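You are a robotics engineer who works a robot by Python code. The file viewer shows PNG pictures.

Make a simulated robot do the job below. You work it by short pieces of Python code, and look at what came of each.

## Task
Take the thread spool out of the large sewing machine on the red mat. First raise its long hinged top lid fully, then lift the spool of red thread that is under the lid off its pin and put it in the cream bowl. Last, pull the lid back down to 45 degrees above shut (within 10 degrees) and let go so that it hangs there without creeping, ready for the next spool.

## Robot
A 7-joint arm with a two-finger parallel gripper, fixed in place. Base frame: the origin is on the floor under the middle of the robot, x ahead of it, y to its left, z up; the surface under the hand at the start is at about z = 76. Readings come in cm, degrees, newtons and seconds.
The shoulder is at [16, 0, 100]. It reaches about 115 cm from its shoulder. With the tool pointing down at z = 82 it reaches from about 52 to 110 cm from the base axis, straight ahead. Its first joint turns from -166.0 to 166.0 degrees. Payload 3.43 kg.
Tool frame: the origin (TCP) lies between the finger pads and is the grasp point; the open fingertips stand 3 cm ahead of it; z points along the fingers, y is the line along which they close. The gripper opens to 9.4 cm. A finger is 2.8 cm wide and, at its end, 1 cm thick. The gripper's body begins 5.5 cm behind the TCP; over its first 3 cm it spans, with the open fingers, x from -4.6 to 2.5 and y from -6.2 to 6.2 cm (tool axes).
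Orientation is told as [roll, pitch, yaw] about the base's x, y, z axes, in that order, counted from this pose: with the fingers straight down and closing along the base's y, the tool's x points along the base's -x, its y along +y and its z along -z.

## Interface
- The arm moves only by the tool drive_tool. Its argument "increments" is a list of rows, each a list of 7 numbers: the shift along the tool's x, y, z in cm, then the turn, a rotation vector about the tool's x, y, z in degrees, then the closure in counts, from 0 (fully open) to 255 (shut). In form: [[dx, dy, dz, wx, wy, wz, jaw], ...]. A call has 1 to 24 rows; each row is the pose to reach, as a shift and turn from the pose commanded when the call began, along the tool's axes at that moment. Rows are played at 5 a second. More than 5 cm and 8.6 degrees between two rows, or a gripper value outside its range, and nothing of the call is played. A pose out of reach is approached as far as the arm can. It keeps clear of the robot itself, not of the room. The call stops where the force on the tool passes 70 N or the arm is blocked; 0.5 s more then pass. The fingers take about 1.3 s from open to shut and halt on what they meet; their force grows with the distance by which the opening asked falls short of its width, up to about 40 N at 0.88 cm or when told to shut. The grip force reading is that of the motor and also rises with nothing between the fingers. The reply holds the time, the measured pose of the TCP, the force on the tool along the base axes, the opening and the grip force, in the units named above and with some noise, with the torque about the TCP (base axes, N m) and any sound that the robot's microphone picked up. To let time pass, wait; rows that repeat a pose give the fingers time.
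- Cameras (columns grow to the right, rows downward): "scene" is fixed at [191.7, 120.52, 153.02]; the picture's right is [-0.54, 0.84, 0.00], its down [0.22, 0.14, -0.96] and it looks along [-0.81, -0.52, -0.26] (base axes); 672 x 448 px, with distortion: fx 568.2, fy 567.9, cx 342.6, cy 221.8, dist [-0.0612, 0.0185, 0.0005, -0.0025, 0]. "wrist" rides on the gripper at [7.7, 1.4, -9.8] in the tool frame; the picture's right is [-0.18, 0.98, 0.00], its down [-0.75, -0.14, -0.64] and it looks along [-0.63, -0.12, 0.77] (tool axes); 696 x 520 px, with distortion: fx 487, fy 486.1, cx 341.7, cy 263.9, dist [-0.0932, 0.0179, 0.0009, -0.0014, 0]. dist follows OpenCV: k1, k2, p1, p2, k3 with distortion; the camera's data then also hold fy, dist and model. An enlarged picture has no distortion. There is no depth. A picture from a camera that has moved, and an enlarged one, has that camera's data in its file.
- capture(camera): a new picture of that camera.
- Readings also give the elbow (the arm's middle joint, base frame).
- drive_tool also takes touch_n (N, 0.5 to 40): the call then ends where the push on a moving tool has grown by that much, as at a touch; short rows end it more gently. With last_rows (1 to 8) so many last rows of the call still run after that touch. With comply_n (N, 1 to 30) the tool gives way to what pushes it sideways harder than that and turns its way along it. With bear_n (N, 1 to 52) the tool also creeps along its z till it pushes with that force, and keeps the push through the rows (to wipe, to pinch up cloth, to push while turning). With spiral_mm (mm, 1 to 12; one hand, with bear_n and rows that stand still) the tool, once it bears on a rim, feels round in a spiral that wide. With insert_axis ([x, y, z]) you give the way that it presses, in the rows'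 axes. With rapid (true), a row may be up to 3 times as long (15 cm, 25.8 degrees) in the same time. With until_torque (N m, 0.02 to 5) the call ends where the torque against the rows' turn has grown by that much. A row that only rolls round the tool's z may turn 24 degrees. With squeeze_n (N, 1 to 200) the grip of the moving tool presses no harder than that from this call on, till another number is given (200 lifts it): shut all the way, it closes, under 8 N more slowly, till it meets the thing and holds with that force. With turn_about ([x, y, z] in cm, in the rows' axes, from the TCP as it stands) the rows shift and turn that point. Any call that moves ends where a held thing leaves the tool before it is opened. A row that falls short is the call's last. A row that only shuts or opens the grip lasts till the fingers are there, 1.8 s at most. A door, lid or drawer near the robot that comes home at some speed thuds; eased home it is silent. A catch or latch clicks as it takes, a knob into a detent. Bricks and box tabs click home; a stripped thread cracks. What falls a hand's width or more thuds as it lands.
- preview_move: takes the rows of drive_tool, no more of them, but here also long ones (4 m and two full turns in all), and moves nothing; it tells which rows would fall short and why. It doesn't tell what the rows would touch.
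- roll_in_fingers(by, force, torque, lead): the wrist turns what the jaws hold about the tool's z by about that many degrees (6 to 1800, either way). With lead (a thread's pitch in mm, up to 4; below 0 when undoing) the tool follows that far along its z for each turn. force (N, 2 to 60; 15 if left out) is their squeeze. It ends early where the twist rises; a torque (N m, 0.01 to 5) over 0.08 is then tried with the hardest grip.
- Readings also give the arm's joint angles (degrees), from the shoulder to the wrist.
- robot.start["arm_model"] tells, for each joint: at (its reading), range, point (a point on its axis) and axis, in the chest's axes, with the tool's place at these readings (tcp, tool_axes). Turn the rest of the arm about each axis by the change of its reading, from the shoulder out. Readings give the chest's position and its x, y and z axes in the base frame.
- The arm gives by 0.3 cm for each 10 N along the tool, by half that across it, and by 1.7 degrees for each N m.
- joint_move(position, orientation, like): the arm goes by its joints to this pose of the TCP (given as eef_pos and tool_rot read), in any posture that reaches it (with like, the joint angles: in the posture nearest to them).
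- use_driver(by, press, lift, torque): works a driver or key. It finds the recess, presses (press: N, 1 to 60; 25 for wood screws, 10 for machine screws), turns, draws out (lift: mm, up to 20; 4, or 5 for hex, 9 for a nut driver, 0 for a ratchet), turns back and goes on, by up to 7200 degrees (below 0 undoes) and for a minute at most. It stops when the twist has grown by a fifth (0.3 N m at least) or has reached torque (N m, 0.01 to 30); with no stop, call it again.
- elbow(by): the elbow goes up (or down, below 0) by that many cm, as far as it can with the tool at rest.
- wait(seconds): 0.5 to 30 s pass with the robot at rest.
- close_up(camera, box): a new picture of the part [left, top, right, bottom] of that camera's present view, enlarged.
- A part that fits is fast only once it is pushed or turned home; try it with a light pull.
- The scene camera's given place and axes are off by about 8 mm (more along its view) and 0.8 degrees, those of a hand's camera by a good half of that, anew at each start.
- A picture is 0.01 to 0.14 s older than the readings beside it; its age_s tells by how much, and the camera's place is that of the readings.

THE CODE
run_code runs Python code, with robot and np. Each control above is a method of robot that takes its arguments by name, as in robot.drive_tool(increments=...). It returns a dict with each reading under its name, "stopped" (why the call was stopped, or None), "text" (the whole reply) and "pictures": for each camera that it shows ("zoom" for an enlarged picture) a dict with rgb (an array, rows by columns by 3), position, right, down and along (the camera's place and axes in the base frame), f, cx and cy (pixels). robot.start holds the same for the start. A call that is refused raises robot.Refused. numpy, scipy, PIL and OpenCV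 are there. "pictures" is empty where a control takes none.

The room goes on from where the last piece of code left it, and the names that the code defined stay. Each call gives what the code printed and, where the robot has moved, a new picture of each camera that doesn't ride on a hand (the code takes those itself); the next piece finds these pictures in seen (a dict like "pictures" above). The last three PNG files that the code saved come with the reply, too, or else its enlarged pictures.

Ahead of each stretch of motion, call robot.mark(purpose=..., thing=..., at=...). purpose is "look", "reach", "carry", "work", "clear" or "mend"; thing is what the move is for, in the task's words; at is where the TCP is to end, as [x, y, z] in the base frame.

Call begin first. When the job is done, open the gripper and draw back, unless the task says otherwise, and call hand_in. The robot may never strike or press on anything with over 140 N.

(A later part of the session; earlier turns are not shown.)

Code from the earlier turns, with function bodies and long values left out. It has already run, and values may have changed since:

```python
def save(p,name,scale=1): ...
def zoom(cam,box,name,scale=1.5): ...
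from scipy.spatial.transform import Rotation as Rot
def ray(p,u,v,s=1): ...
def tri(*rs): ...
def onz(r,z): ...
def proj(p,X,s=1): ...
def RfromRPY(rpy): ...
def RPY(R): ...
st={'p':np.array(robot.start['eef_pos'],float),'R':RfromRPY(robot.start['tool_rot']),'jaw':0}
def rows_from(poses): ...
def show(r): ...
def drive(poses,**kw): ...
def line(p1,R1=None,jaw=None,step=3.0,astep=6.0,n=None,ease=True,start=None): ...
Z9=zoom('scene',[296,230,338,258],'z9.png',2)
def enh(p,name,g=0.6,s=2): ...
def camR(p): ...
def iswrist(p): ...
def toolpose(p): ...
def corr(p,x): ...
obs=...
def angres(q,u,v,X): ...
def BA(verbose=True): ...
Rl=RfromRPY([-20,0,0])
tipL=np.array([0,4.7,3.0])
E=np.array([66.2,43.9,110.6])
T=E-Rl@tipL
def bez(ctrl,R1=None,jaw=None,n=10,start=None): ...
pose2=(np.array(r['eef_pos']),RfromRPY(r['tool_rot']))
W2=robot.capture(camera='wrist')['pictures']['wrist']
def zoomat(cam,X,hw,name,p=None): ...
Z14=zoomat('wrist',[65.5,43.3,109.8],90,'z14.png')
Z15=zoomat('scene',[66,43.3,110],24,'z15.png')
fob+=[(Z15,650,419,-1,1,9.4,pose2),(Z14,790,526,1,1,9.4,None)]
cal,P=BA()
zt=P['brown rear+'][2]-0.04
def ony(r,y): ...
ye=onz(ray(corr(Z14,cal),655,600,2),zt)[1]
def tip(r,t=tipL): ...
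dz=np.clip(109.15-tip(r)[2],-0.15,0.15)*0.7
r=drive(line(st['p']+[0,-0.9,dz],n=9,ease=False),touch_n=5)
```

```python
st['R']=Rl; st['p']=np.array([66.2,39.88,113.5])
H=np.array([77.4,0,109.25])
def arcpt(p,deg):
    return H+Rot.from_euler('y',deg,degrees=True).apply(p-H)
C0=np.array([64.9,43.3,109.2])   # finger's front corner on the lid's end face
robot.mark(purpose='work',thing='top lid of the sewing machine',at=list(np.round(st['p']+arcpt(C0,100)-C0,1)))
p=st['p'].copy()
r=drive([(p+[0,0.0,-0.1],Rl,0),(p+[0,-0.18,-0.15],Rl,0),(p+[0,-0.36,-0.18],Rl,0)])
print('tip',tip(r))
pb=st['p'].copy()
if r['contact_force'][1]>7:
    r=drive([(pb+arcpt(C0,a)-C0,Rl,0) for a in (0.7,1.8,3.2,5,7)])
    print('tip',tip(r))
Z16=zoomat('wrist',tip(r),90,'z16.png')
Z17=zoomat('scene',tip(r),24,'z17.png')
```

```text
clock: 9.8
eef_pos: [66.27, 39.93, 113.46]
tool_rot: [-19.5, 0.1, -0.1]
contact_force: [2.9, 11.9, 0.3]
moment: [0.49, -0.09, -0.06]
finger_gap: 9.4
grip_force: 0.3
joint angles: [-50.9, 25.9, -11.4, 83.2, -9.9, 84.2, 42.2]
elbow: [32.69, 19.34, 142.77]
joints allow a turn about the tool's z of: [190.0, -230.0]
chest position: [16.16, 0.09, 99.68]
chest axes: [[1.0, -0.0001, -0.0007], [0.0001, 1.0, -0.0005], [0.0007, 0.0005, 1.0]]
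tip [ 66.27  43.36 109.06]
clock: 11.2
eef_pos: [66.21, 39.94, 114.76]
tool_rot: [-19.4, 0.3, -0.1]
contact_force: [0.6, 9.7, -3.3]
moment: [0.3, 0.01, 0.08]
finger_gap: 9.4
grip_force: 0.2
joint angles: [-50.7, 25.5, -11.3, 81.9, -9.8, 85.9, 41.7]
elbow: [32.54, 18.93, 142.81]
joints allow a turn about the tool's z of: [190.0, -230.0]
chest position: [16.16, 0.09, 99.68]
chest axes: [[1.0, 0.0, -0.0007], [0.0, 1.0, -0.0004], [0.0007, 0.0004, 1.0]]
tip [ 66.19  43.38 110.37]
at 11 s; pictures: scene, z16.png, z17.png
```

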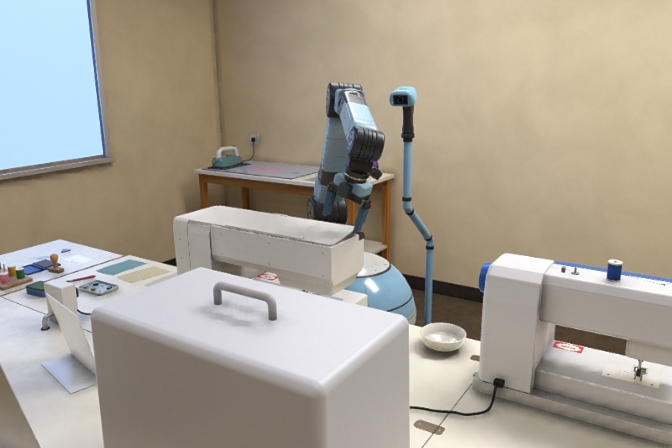

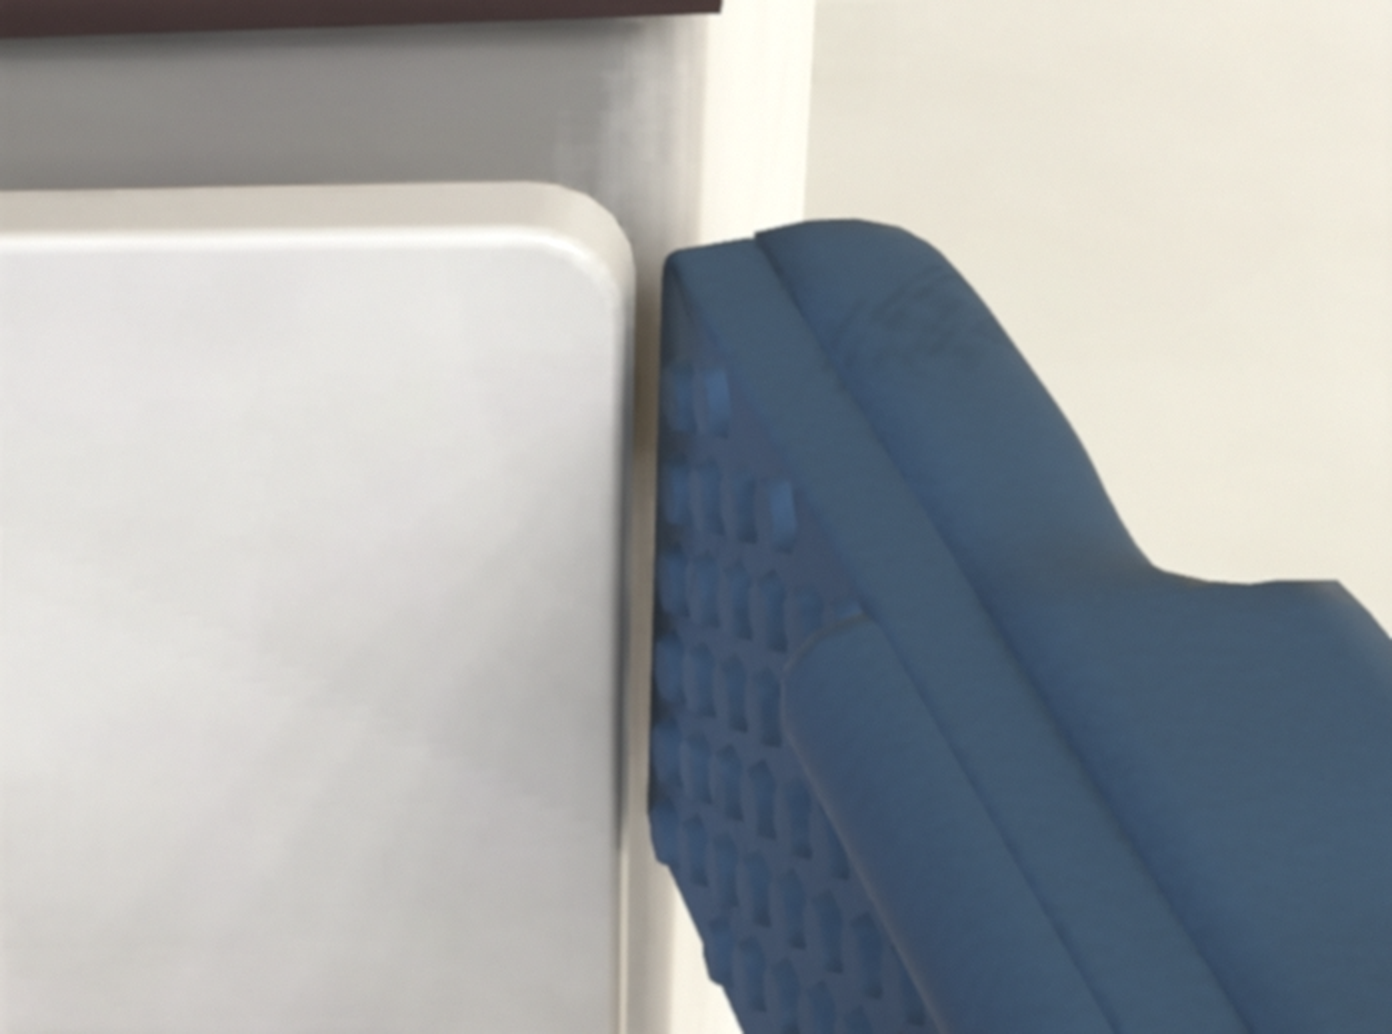

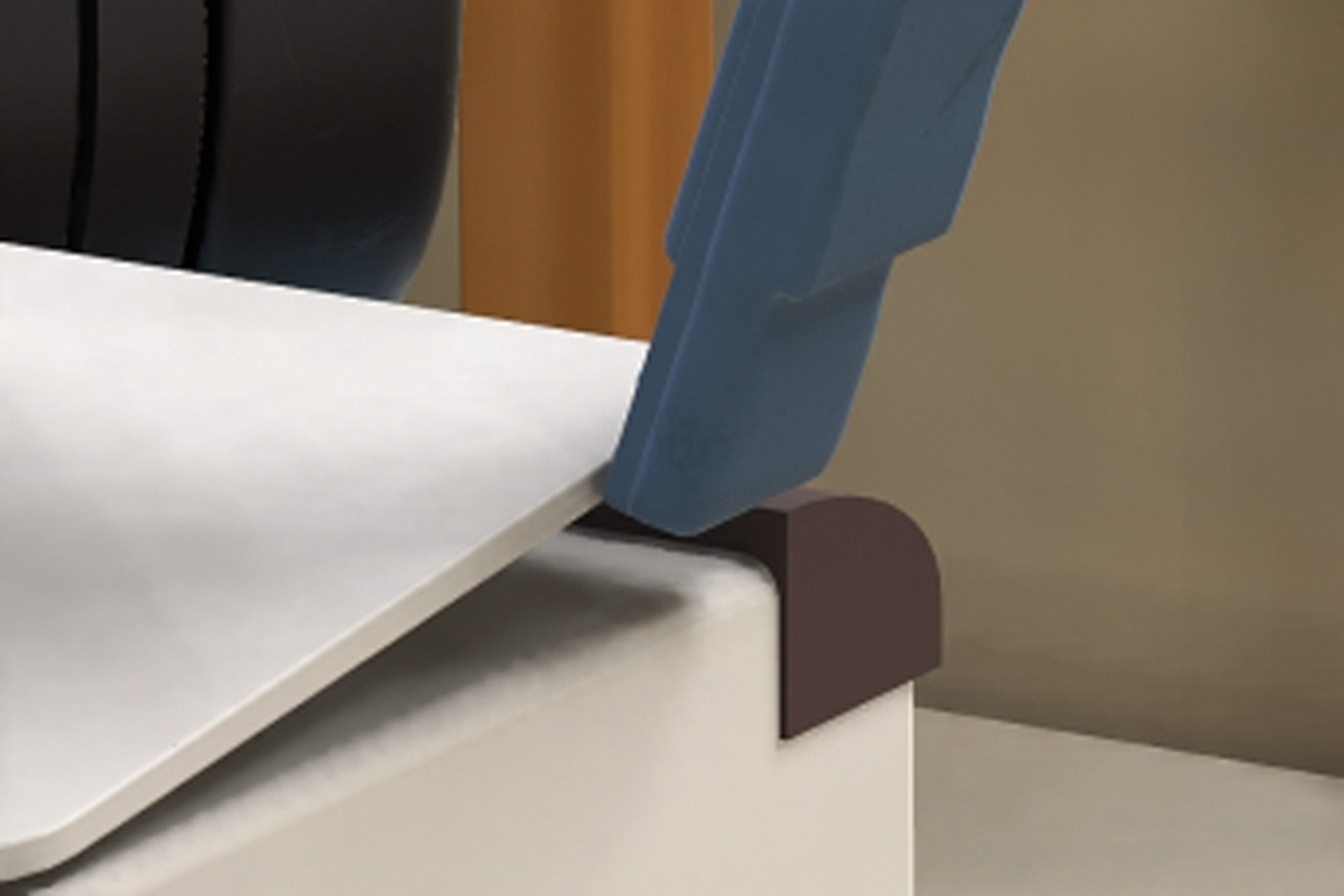

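```python
def lidang(Z,a,b):
    A=ony(ray(corr(Z,cal),*a,2),43.16);B=ony(ray(corr(Z,cal),*b,2),43.16)
    print('edge',A,B,'angle',np.degrees(np.arctan2(B[2]-A[2],A[0]-B[0])));return A,B
lidang(Z17,(60,822),(600,468))
C1=np.array([66.6,43.3,110.37]);pb=st['p'].copy()+[0,-0.05,0]
r=drive([(pb+arcpt(C1,a)-C1,Rl,0) for a in (1.5,4,7.5,11.5,16,20,23,25)])
print('tip',tip(r))
Z16=zoomat('wrist',tip(r),140,'z16.png')
Z18=zoomat('scene',[72,43.2,112.5],36,'z18.png')
```

```text
edge [ 76.92  43.16 109.61] [ 67.43  43.16 110.64] angle 6.164661833963515
clock: 13.1
eef_pos: [67.55, 39.82, 119.25]
tool_rot: [-19.3, 0.4, 0.2]
contact_force: [-2.0, 11.1, -2.3]
moment: [0.38, 0.14, 0.12]
finger_gap: 9.4
grip_force: 0.0
joint angles: [-49.5, 25.9, -11.3, 75.4, -9.8, 91.6, 39.3]
elbow: [33.12, 18.8, 143.13]
joints allow a turn about the tool's z of: [180.0, -230.0]
chest position: [16.15, 0.09, 99.68]
chest axes: [[1.0, 0.0, -0.0006], [0.0, 1.0, -0.0005], [0.0006, 0.0005, 1.0]]
tip [ 67.51  43.26 114.87]
at 13 s; pictures: scene, z16.png, z18.png
```

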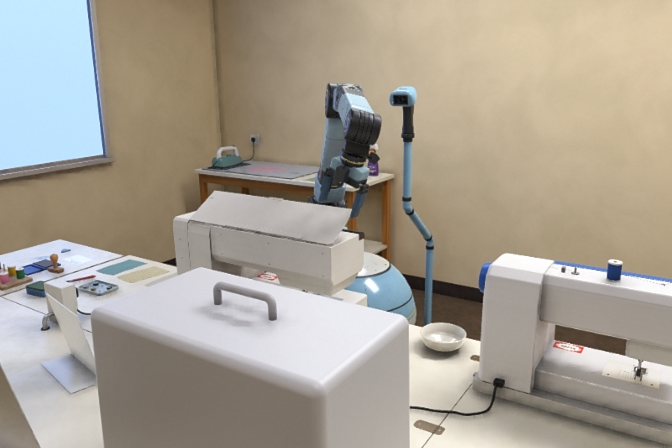

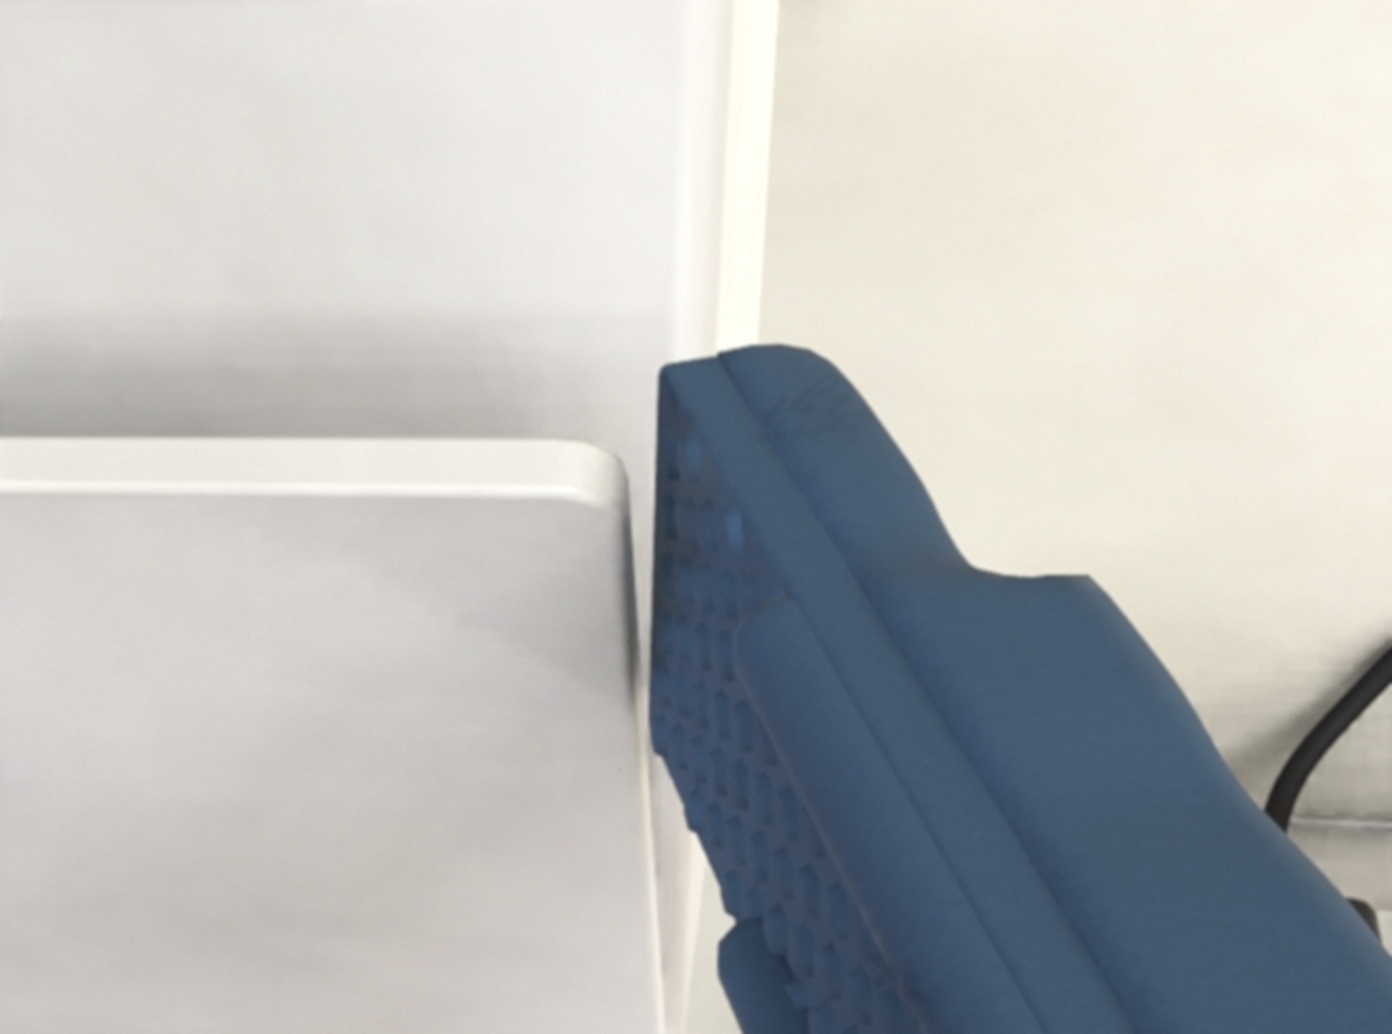

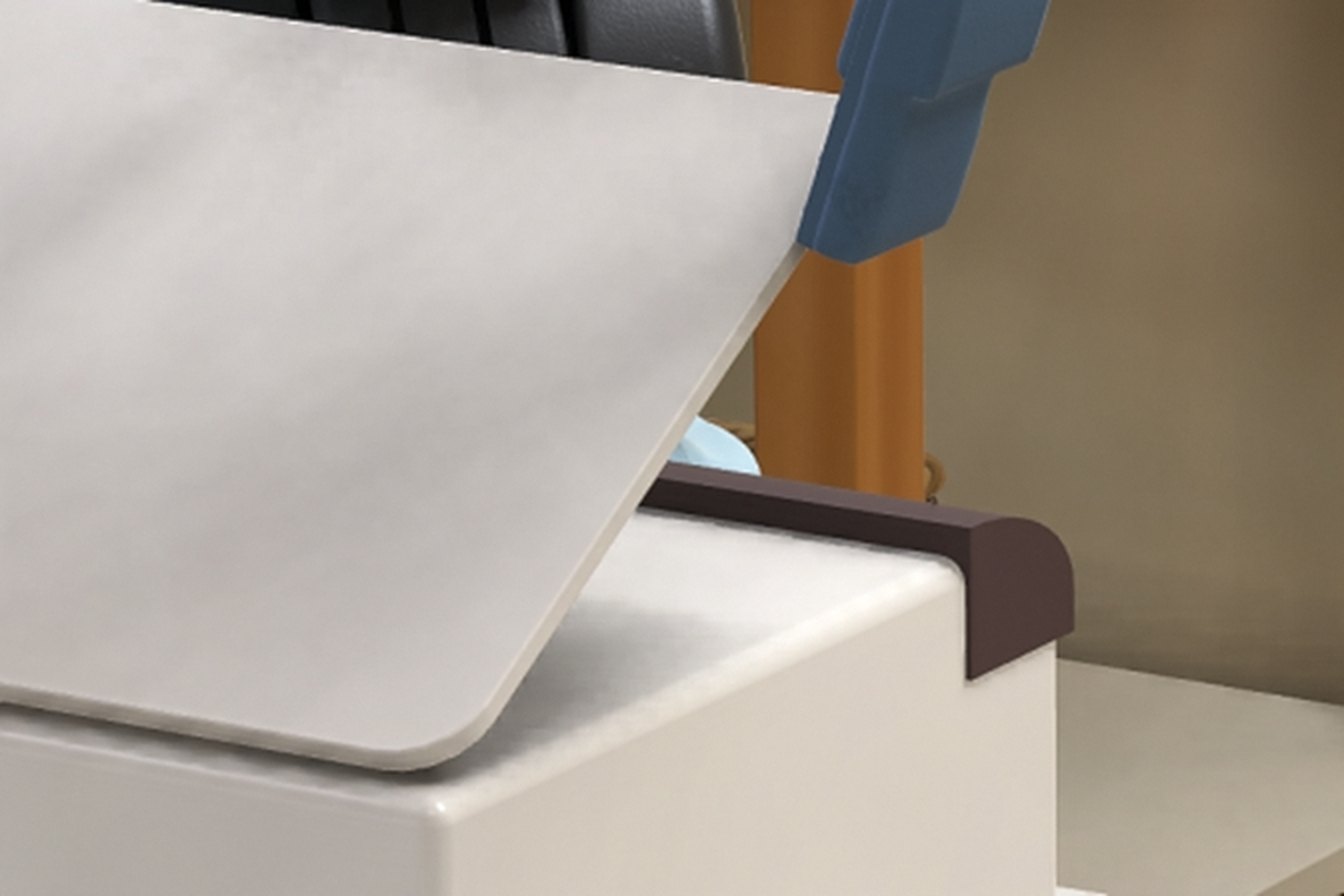

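```python
A,B=lidang(Z18,(492,692),(790,252))
def onx(r,x):
    o,d=r; return o+d*(x-o[0])/d[0]
n=np.array([B[2]-A[2],0,A[0]-B[0]]);n/=np.linalg.norm(n)
def onplane(r,A,n):
    o,d=r;return o+d*((A-o)@n)/(d@n)
print('back top edge',[onplane(ray(corr(Z18,cal),u,v,2),A,n) for u,v in [(20,687),(350,747)]])
print('front top edge',[onplane(ray(corr(Z18,cal),u,v,2),A,n) for u,v in [(200,7),(830,94)]])
print('shut back top edge',[onz(ray(corr(Z9,cal),u,v,2),109.41) for u,v in [(400,347),(1000,460)]])
print('shut front top edge',[onz(ray(corr(Z15,cal),u,v,2),109.38) for u,v in [(100,351),(600,431)]])
```

```text
edge [ 76.78  43.16 110.2 ] [ 68.91  43.16 114.67] angle 29.604182259235348
back top edge [array([ 77.99,  35.99, 109.51]), array([ 78.01,  41.61, 109.5 ])]
front top edge [array([ 66.06,  30.95, 116.29]), array([ 66.1 ,  42.12, 116.27])]
shut back top edge [array([ 77.61,  35.72, 109.41]), array([ 77.76,  42.08, 109.41])]
shut front top edge [array([ 64.26,  35.26, 109.38]), array([ 64.28,  41.21, 109.38])]
at 13 s; pictures: none, as the robot has not moved
```

```python
H=np.array([77.9,0,109.05])
ct=np.array([-0.85,4.7,3.0])     # contact point in the tool frame
Cm=tip(r,ct); Cc=st['p']+Rl@ct; off=Cc-Cm; print(Cm,off)
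def lidpose(a):
    R=RfromRPY([-20-5*min(1,a/40),0,0])
    return (arcpt(Cm,a)+off-R@ct,R,0)
r=drive([lidpose(a) for a in (2,5.5,10,15,20,25,30,35,39,42)])
print('tip',tip(r,ct))
if r['contact_force'][1]>6 and abs(r['contact_force'][0])<6:
    r=drive([lidpose(a) for a in np.arange(44,91,2)],touch_n=4)
    print('tip',tip(r,ct))
W3=robot.capture(camera='wrist')['pictures']['wrist'];save(W3,'w3.png',2)
Z19=zoomat('scene',[76,43.2,117],54,'z19.png')
```

```text
[ 68.36  43.27 114.86] [ 0.26 -0.41  0.02]
clock: 15.6
eef_pos: [74.07, 40.16, 124.76]
tool_rot: [-23.8, 0.3, 0.2]
contact_force: [-3.4, 8.0, 3.7]
moment: [0.54, 0.19, 0.12]
finger_gap: 9.4
grip_force: 0.3
joint angles: [-46.1, 34.4, -12.3, 55.3, -12.7, 104.7, 33.1]
elbow: [38.61, 22.13, 138.74]
joints allow a turn about the tool's z of: [170.0, -220.0]
chest position: [16.13, 0.08, 99.69]
chest axes: [[1.0, 0.0, -0.0004], [0.0, 1.0, -0.0003], [0.0004, 0.0003, 1.0]]
tip [ 74.88  43.25 120.11]
clock: 16.9
eef_pos: [74.82, 40.23, 124.96]
tool_rot: [-23.9, 0.4, 0.4]
contact_force: [-0.4, 1.0, -0.4]
moment: [0.07, 0.01, 0.04]
finger_gap: 9.4
grip_force: 0.0
joint angles: [-45.4, 35.5, -12.3, 53.1, -12.7, 105.6, 32.0]
elbow: [39.55, 22.41, 138.08]
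joints allow a turn about the tool's z of: [170.0, -220.0]
chest position: [16.15, 0.06, 99.68]
chest axes: [[1.0, 0.0, -0.0006], [0.0, 1.0, -0.0001], [0.0006, 0.0001, 1.0]]
stopped in row 4: the force on the tool changed by as much as was asked; the commanded pose now lies on the row's line, as far along as the tool got
tip [ 75.62  43.32 120.31]
at 17 s; pictures: scene, w3.png, z19.png
```

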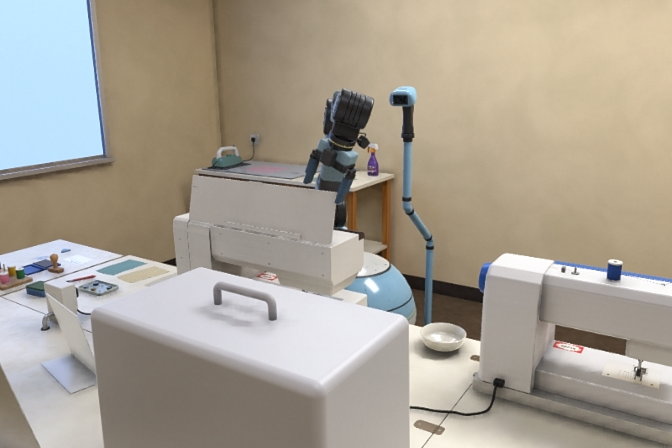

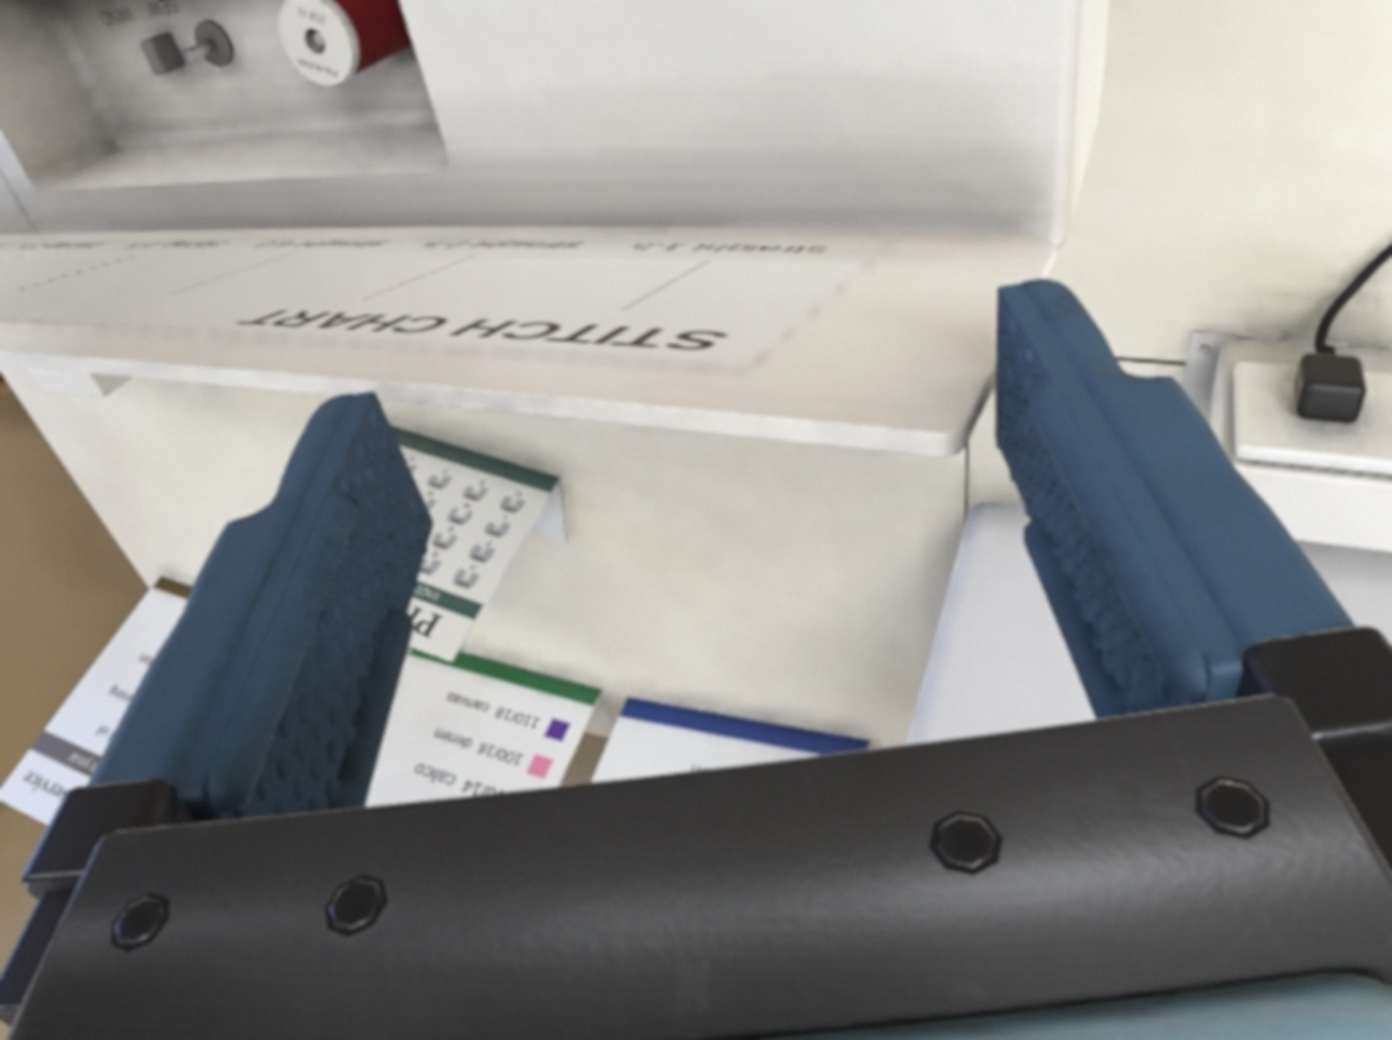

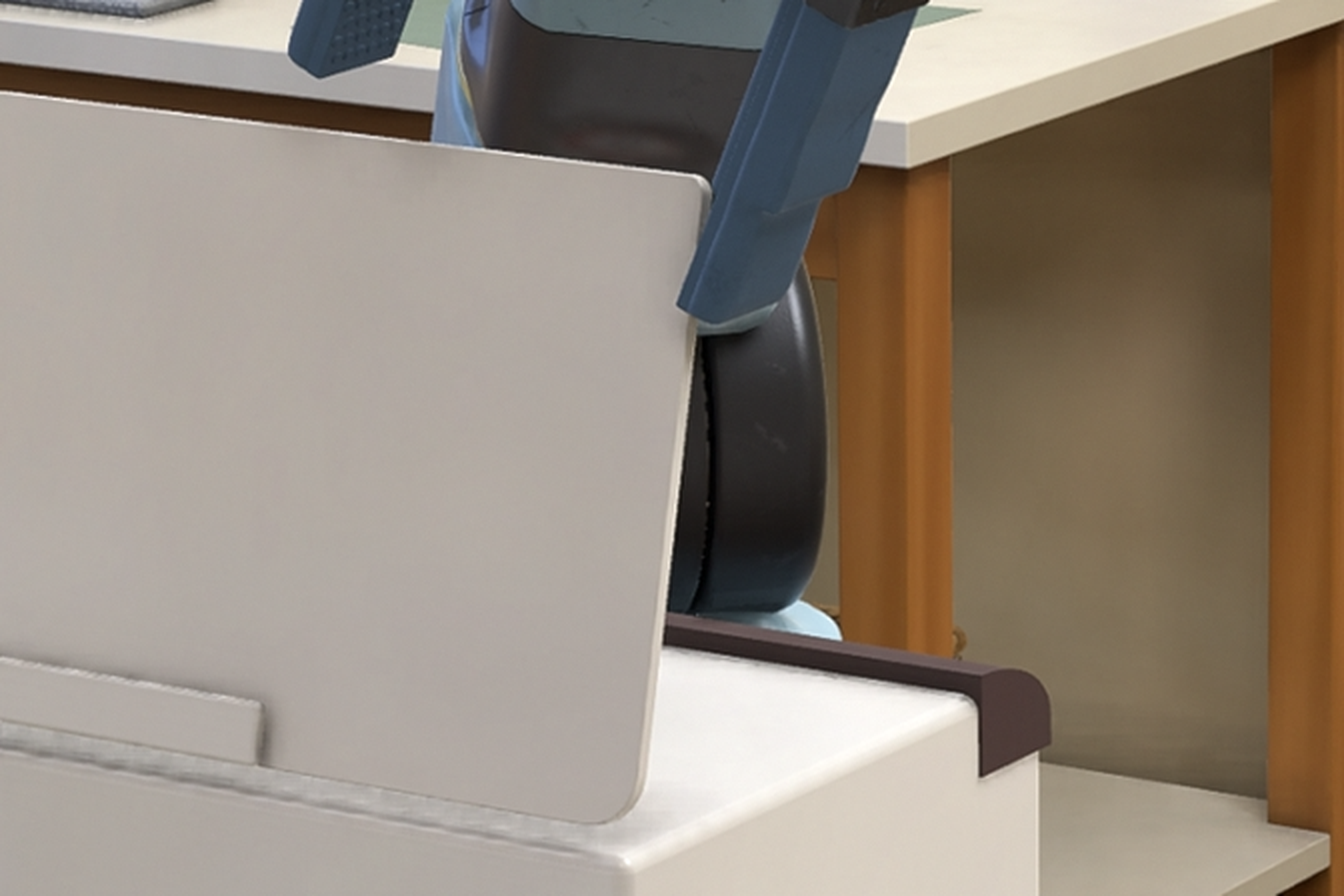

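```python
pose3=(np.array(r['eef_pos']),RfromRPY(r['tool_rot']))
A,B=lidang(Z19,(638,775),(701,215))
n=np.array([B[2]-A[2],0,A[0]-B[0]]);n/=np.linalg.norm(n)
print('back top edge',[onplane(ray(corr(Z19,cal),u,v,2),A,n) for u,v in [(300,772),(580,821)]])
print('front top edge',[onplane(ray(corr(Z19,cal),u,v,2),A,n) for u,v in [(200,118),(680,177)]])
print('finger',ony(ray(corr(Z19,cal),677,305,2),43.32),tip(r,np.array([-1.36,4.7,3])))
print('wrist: lid corner',[ony(ray(corr(W3,cal),u,v,2),43.16) for u,v in [(962,432),(962,455),(1060,245)]])
Z20=zoomat('scene',[77.5,39,109.5],24,'z20.png')
Z21=zoom('wrist',[400,80,600,260],'z21.png',2)
Z22=zoom('wrist',[0,0,240,130],'z22.png',2)
```

```text
edge [ 77.73  43.16 110.67] [ 74.98  43.16 121.89] angle 76.24202703516877
back top edge [array([ 78.  ,  34.72, 109.54]), array([ 78.  ,  41.88, 109.55])]
front top edge [array([ 74.8 ,  30.26, 122.63]), array([ 74.81,  42.55, 122.59])]
finger [ 76.17  43.32 120.26] [ 76.13  43.32 120.3 ]
wrist: lid corner [array([ 74.16,  43.16, 122.83]), array([ 74.54,  43.16, 122.82]), array([ 76.89,  43.16, 111.41])]
at 17 s; pictures: z20.png, z21.png, z22.png
```

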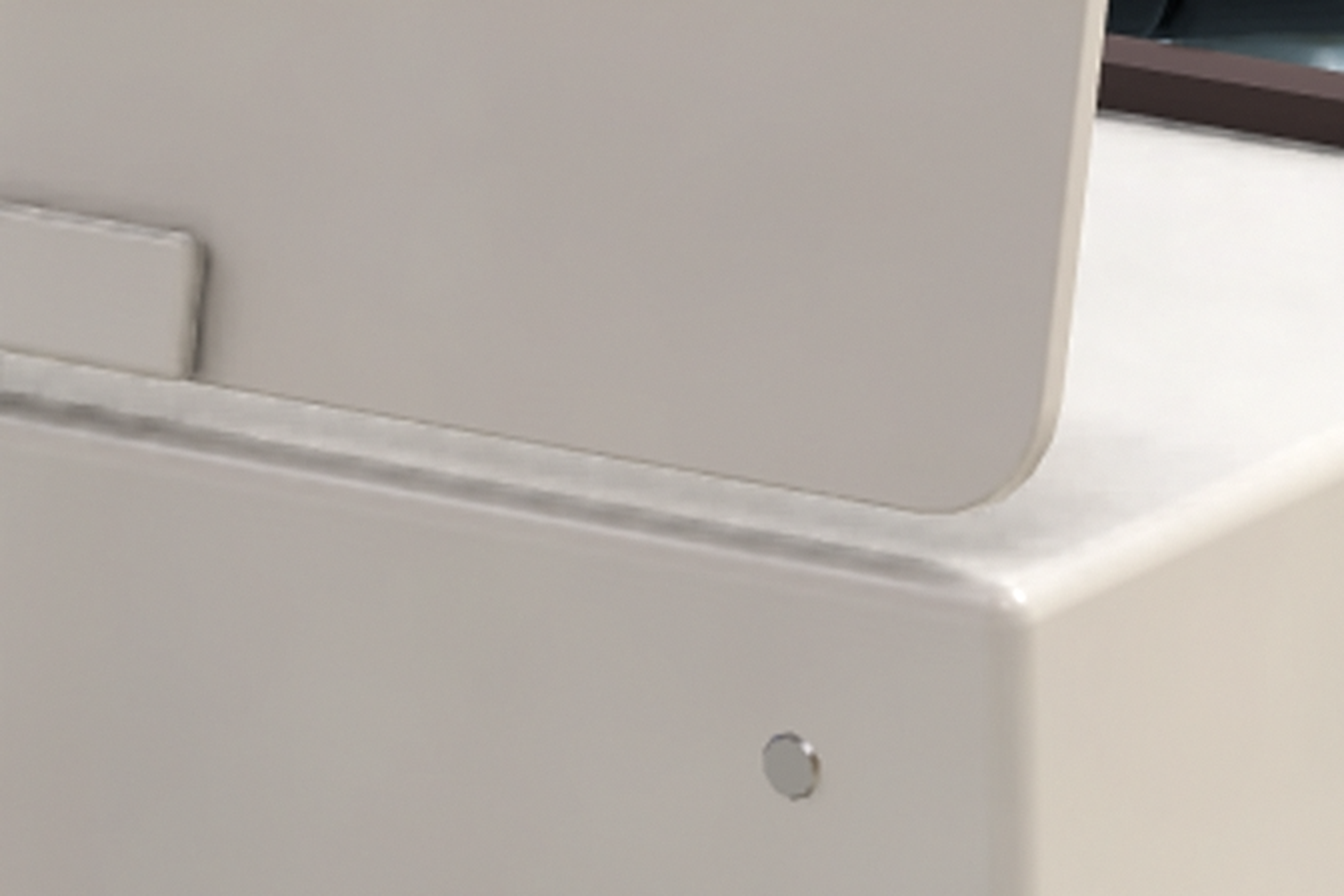

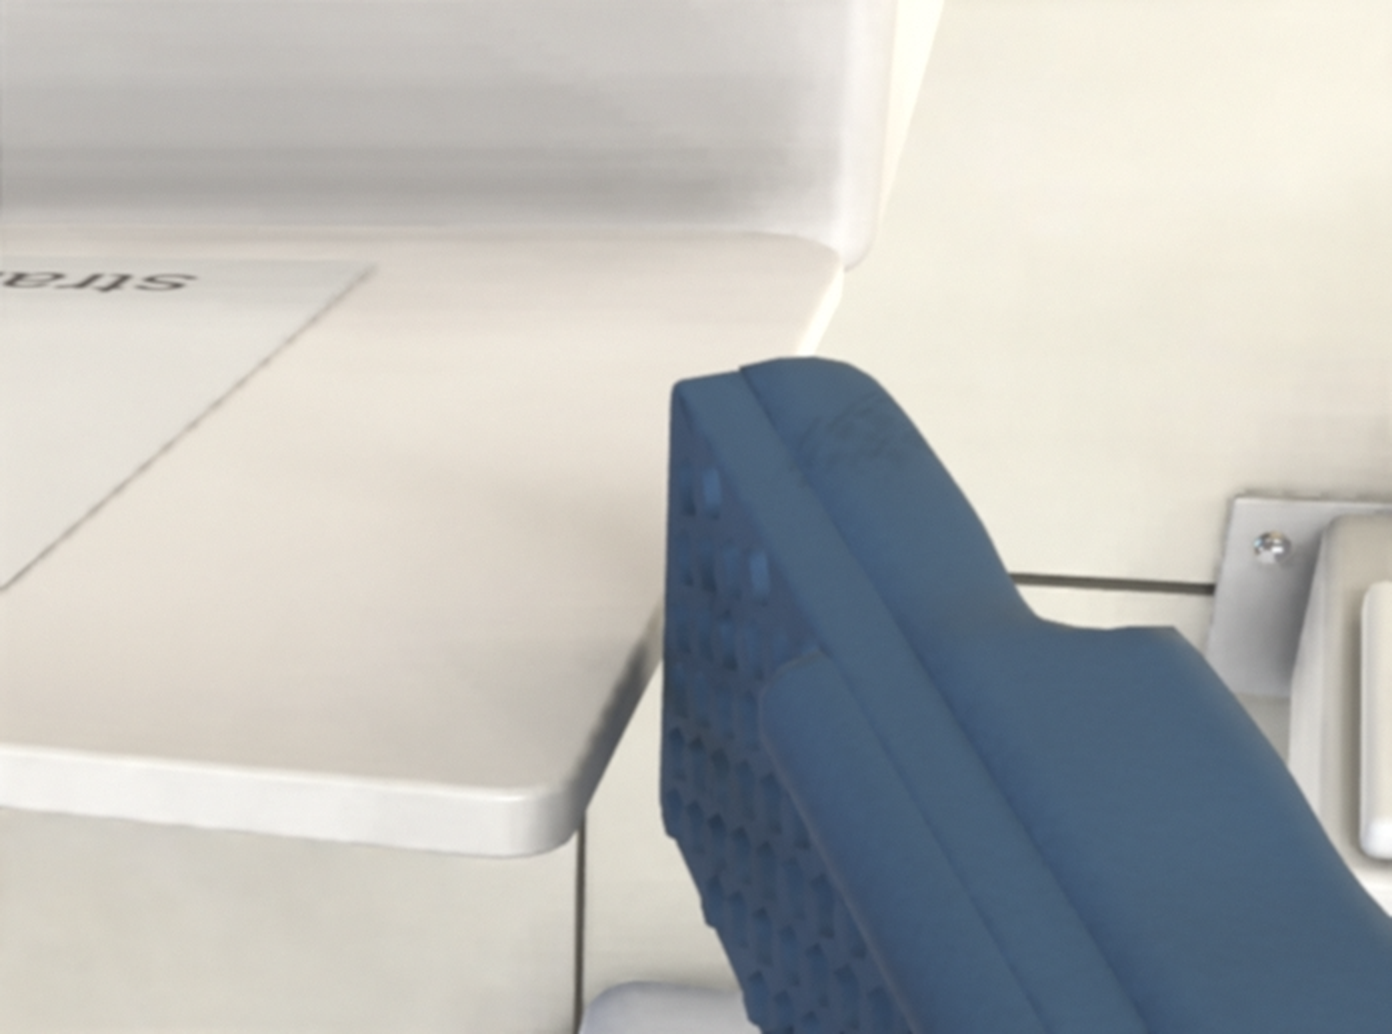

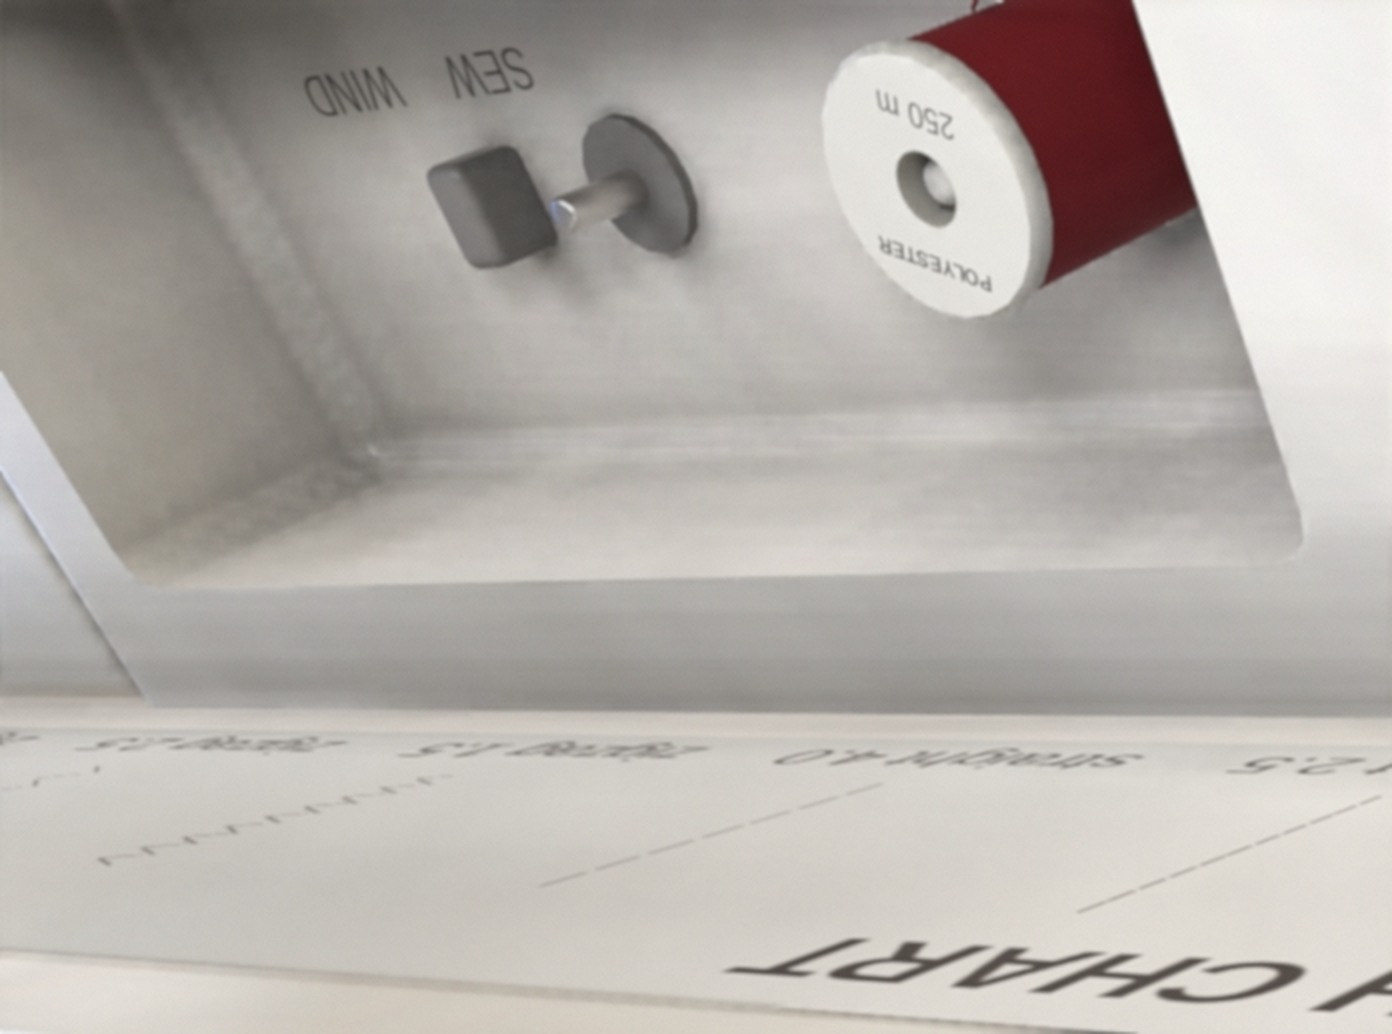

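```python
H=np.array([77.95,0,109.5])
R25=RfromRPY([-25,0,0]);st['R']=R25
ct=np.array([-0.4,4.7,3.0]);Cm=tip(r,ct);pb=st['p']+[0,-0.36,0]
robot.mark(purpose='work',thing='top lid of the sewing machine',at=list(np.round(pb+arcpt(Cm,28)-Cm,1)))
r=drive([(pb,R25,0)]+[(pb+arcpt(Cm,a)-Cm,R25,0) for a in (1,3,5)])
print('tip',tip(r,ct))
if r['contact_force'][1]>6 and abs(r['contact_force'][0])<5:
    r=drive([(pb+arcpt(Cm,a)-Cm,R25,0) for a in np.arange(7,50,2)],touch_n=4.5)
    print('tip',tip(r,ct))
W4=robot.capture(camera='wrist')['pictures']['wrist'];save(W4,'w4.png',2)
Z23=zoomat('scene',[78,43.2,117],54,'z23.png')
```

```text
clock: 17.9
eef_pos: [75.65, 40.11, 125.08]
tool_rot: [-23.4, 0.6, 0.6]
contact_force: [-0.5, 8.7, -2.1]
moment: [0.31, 0.05, 0.04]
finger_gap: 9.4
grip_force: 0.8
joint angles: [-44.6, 36.5, -12.1, 51.1, -12.4, 106.3, 31.1]
elbow: [40.09, 22.5, 137.59]
joints allow a turn about the tool's z of: [170.0, -220.0]
chest position: [16.16, 0.09, 99.68]
chest axes: [[1.0, 0.0, -0.0007], [-0.0001, 1.0, -0.0004], [0.0007, 0.0004, 1.0]]
tip [ 75.97  43.24 120.46]
clock: 19.8
eef_pos: [77.51, 40.19, 125.15]
tool_rot: [-23.4, 0.3, 0.7]
contact_force: [-0.9, 5.4, -2.1]
moment: [0.2, 0.01, 0.01]
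finger_gap: 9.4
grip_force: 0.5
joint angles: [-43.3, 38.9, -12.2, 46.6, -12.4, 107.8, 29.8]
elbow: [41.95, 23.01, 136.17]
joints allow a turn about the tool's z of: [160.0, -210.0]
chest position: [16.16, 0.08, 99.68]
chest axes: [[1.0, 0.0001, -0.0007], [-0.0001, 1.0, -0.0003], [0.0007, 0.0003, 1.0]]
stopped in row 7: the force on the tool changed by as much as was asked; the commanded pose now lies on the row's line, as far along as the tool got
tip [ 77.85  43.32 120.53]
at 20 s; pictures: scene, w4.png, z23.png
```

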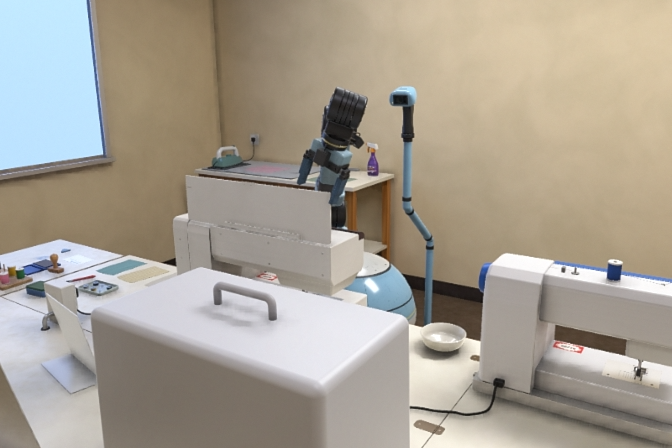

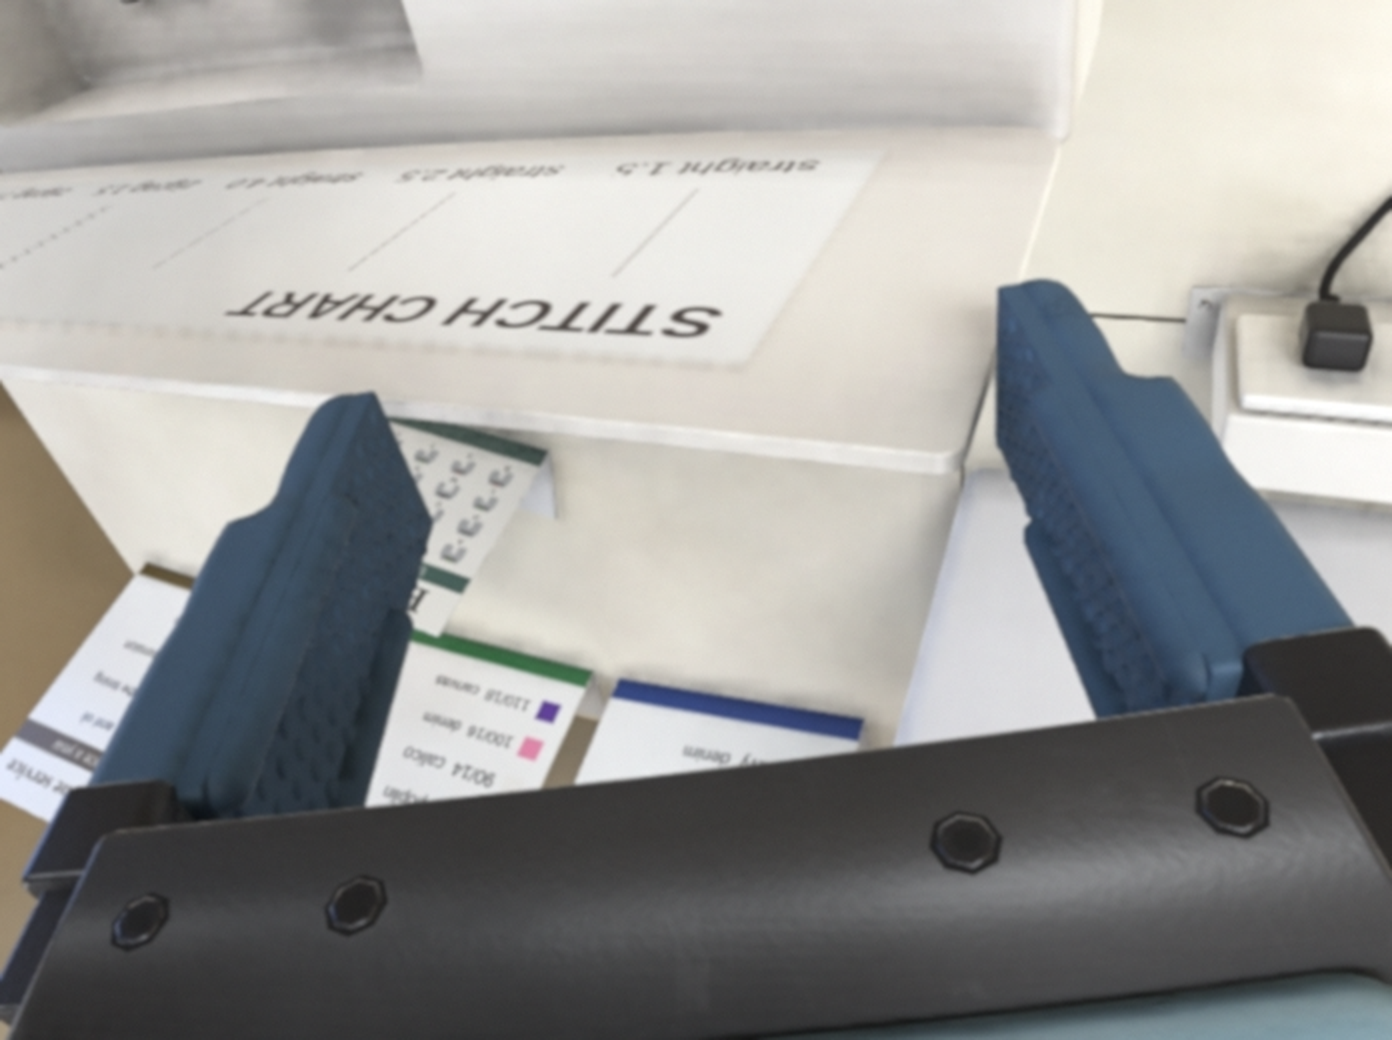

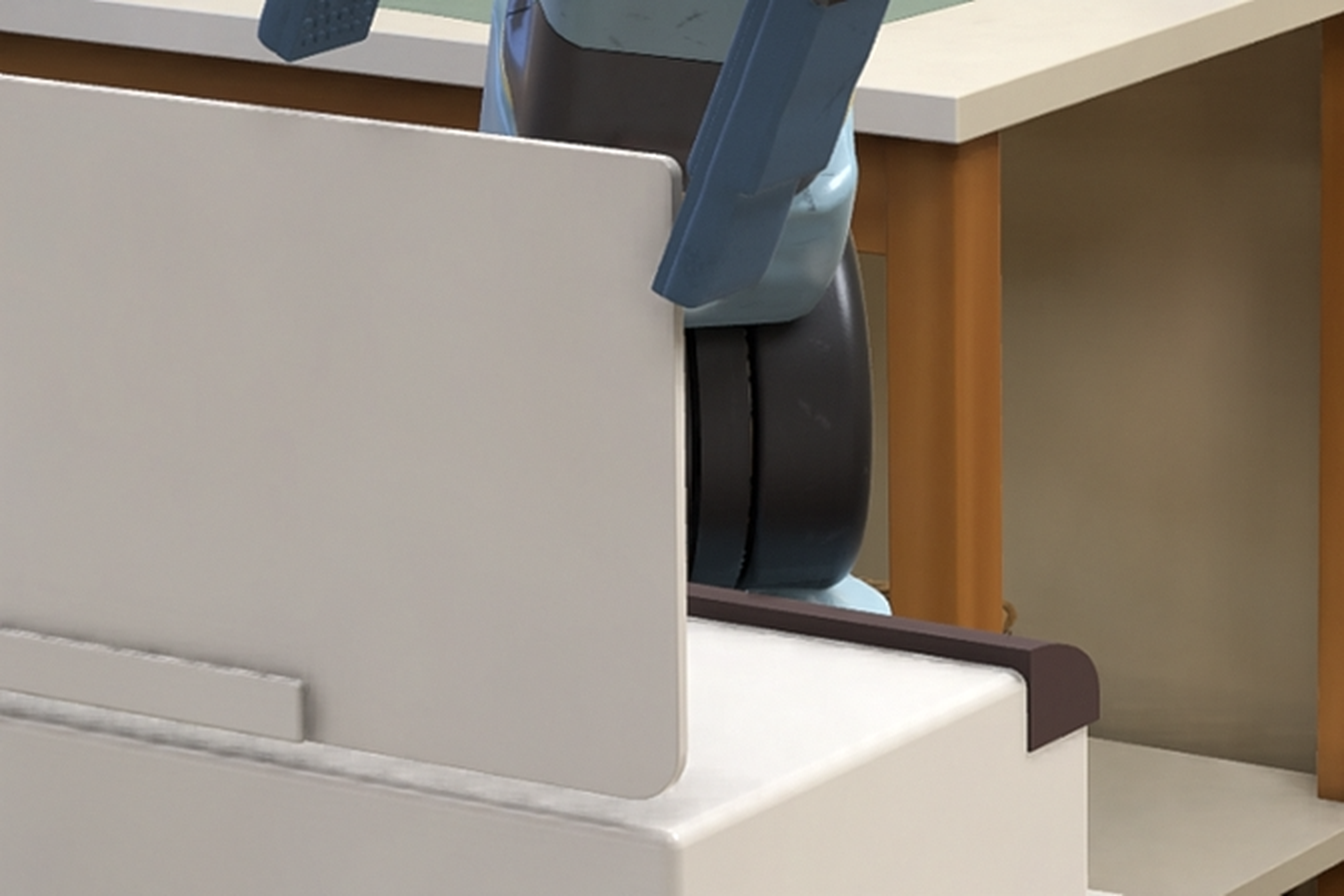

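```python
A,B=lidang(Z23,(678,745),(670,200))
st['R']=R25
ct=np.array([-0.2,4.7,3.0]);Cm=tip(r,ct);pb=st['p']+[0,-0.2,0]
r=drive([(pb+arcpt(Cm,a)-Cm,R25,0) for a in (0.5,2,4,6)])
print('tip',tip(r,ct))
Z24=zoomat('scene',[78,43.2,117],54,'z24.png')
```

```text
edge [ 78.08  43.16 110.86] [ 77.92  43.16 122.25] angle 89.23780505823383
clock: 20.9
eef_pos: [78.53, 40.17, 125.37]
tool_rot: [-22.9, 0.4, 0.3]
contact_force: [-0.1, 12.3, -0.1]
moment: [0.53, 0.05, -0.08]
finger_gap: 9.4
grip_force: 0.3
joint angles: [-42.2, 40.6, -12.0, 43.3, -11.9, 109.0, 29.1]
elbow: [42.97, 23.48, 135.15]
joints allow a turn about the tool's z of: [160.0, -210.0]
chest position: [16.16, 0.1, 99.68]
chest axes: [[1.0, 0.0001, -0.0007], [-0.0001, 1.0, -0.0005], [0.0007, 0.0005, 1.0]]
tip [ 78.68  43.33 120.78]
at 21 s; pictures: scene, z24.png
```

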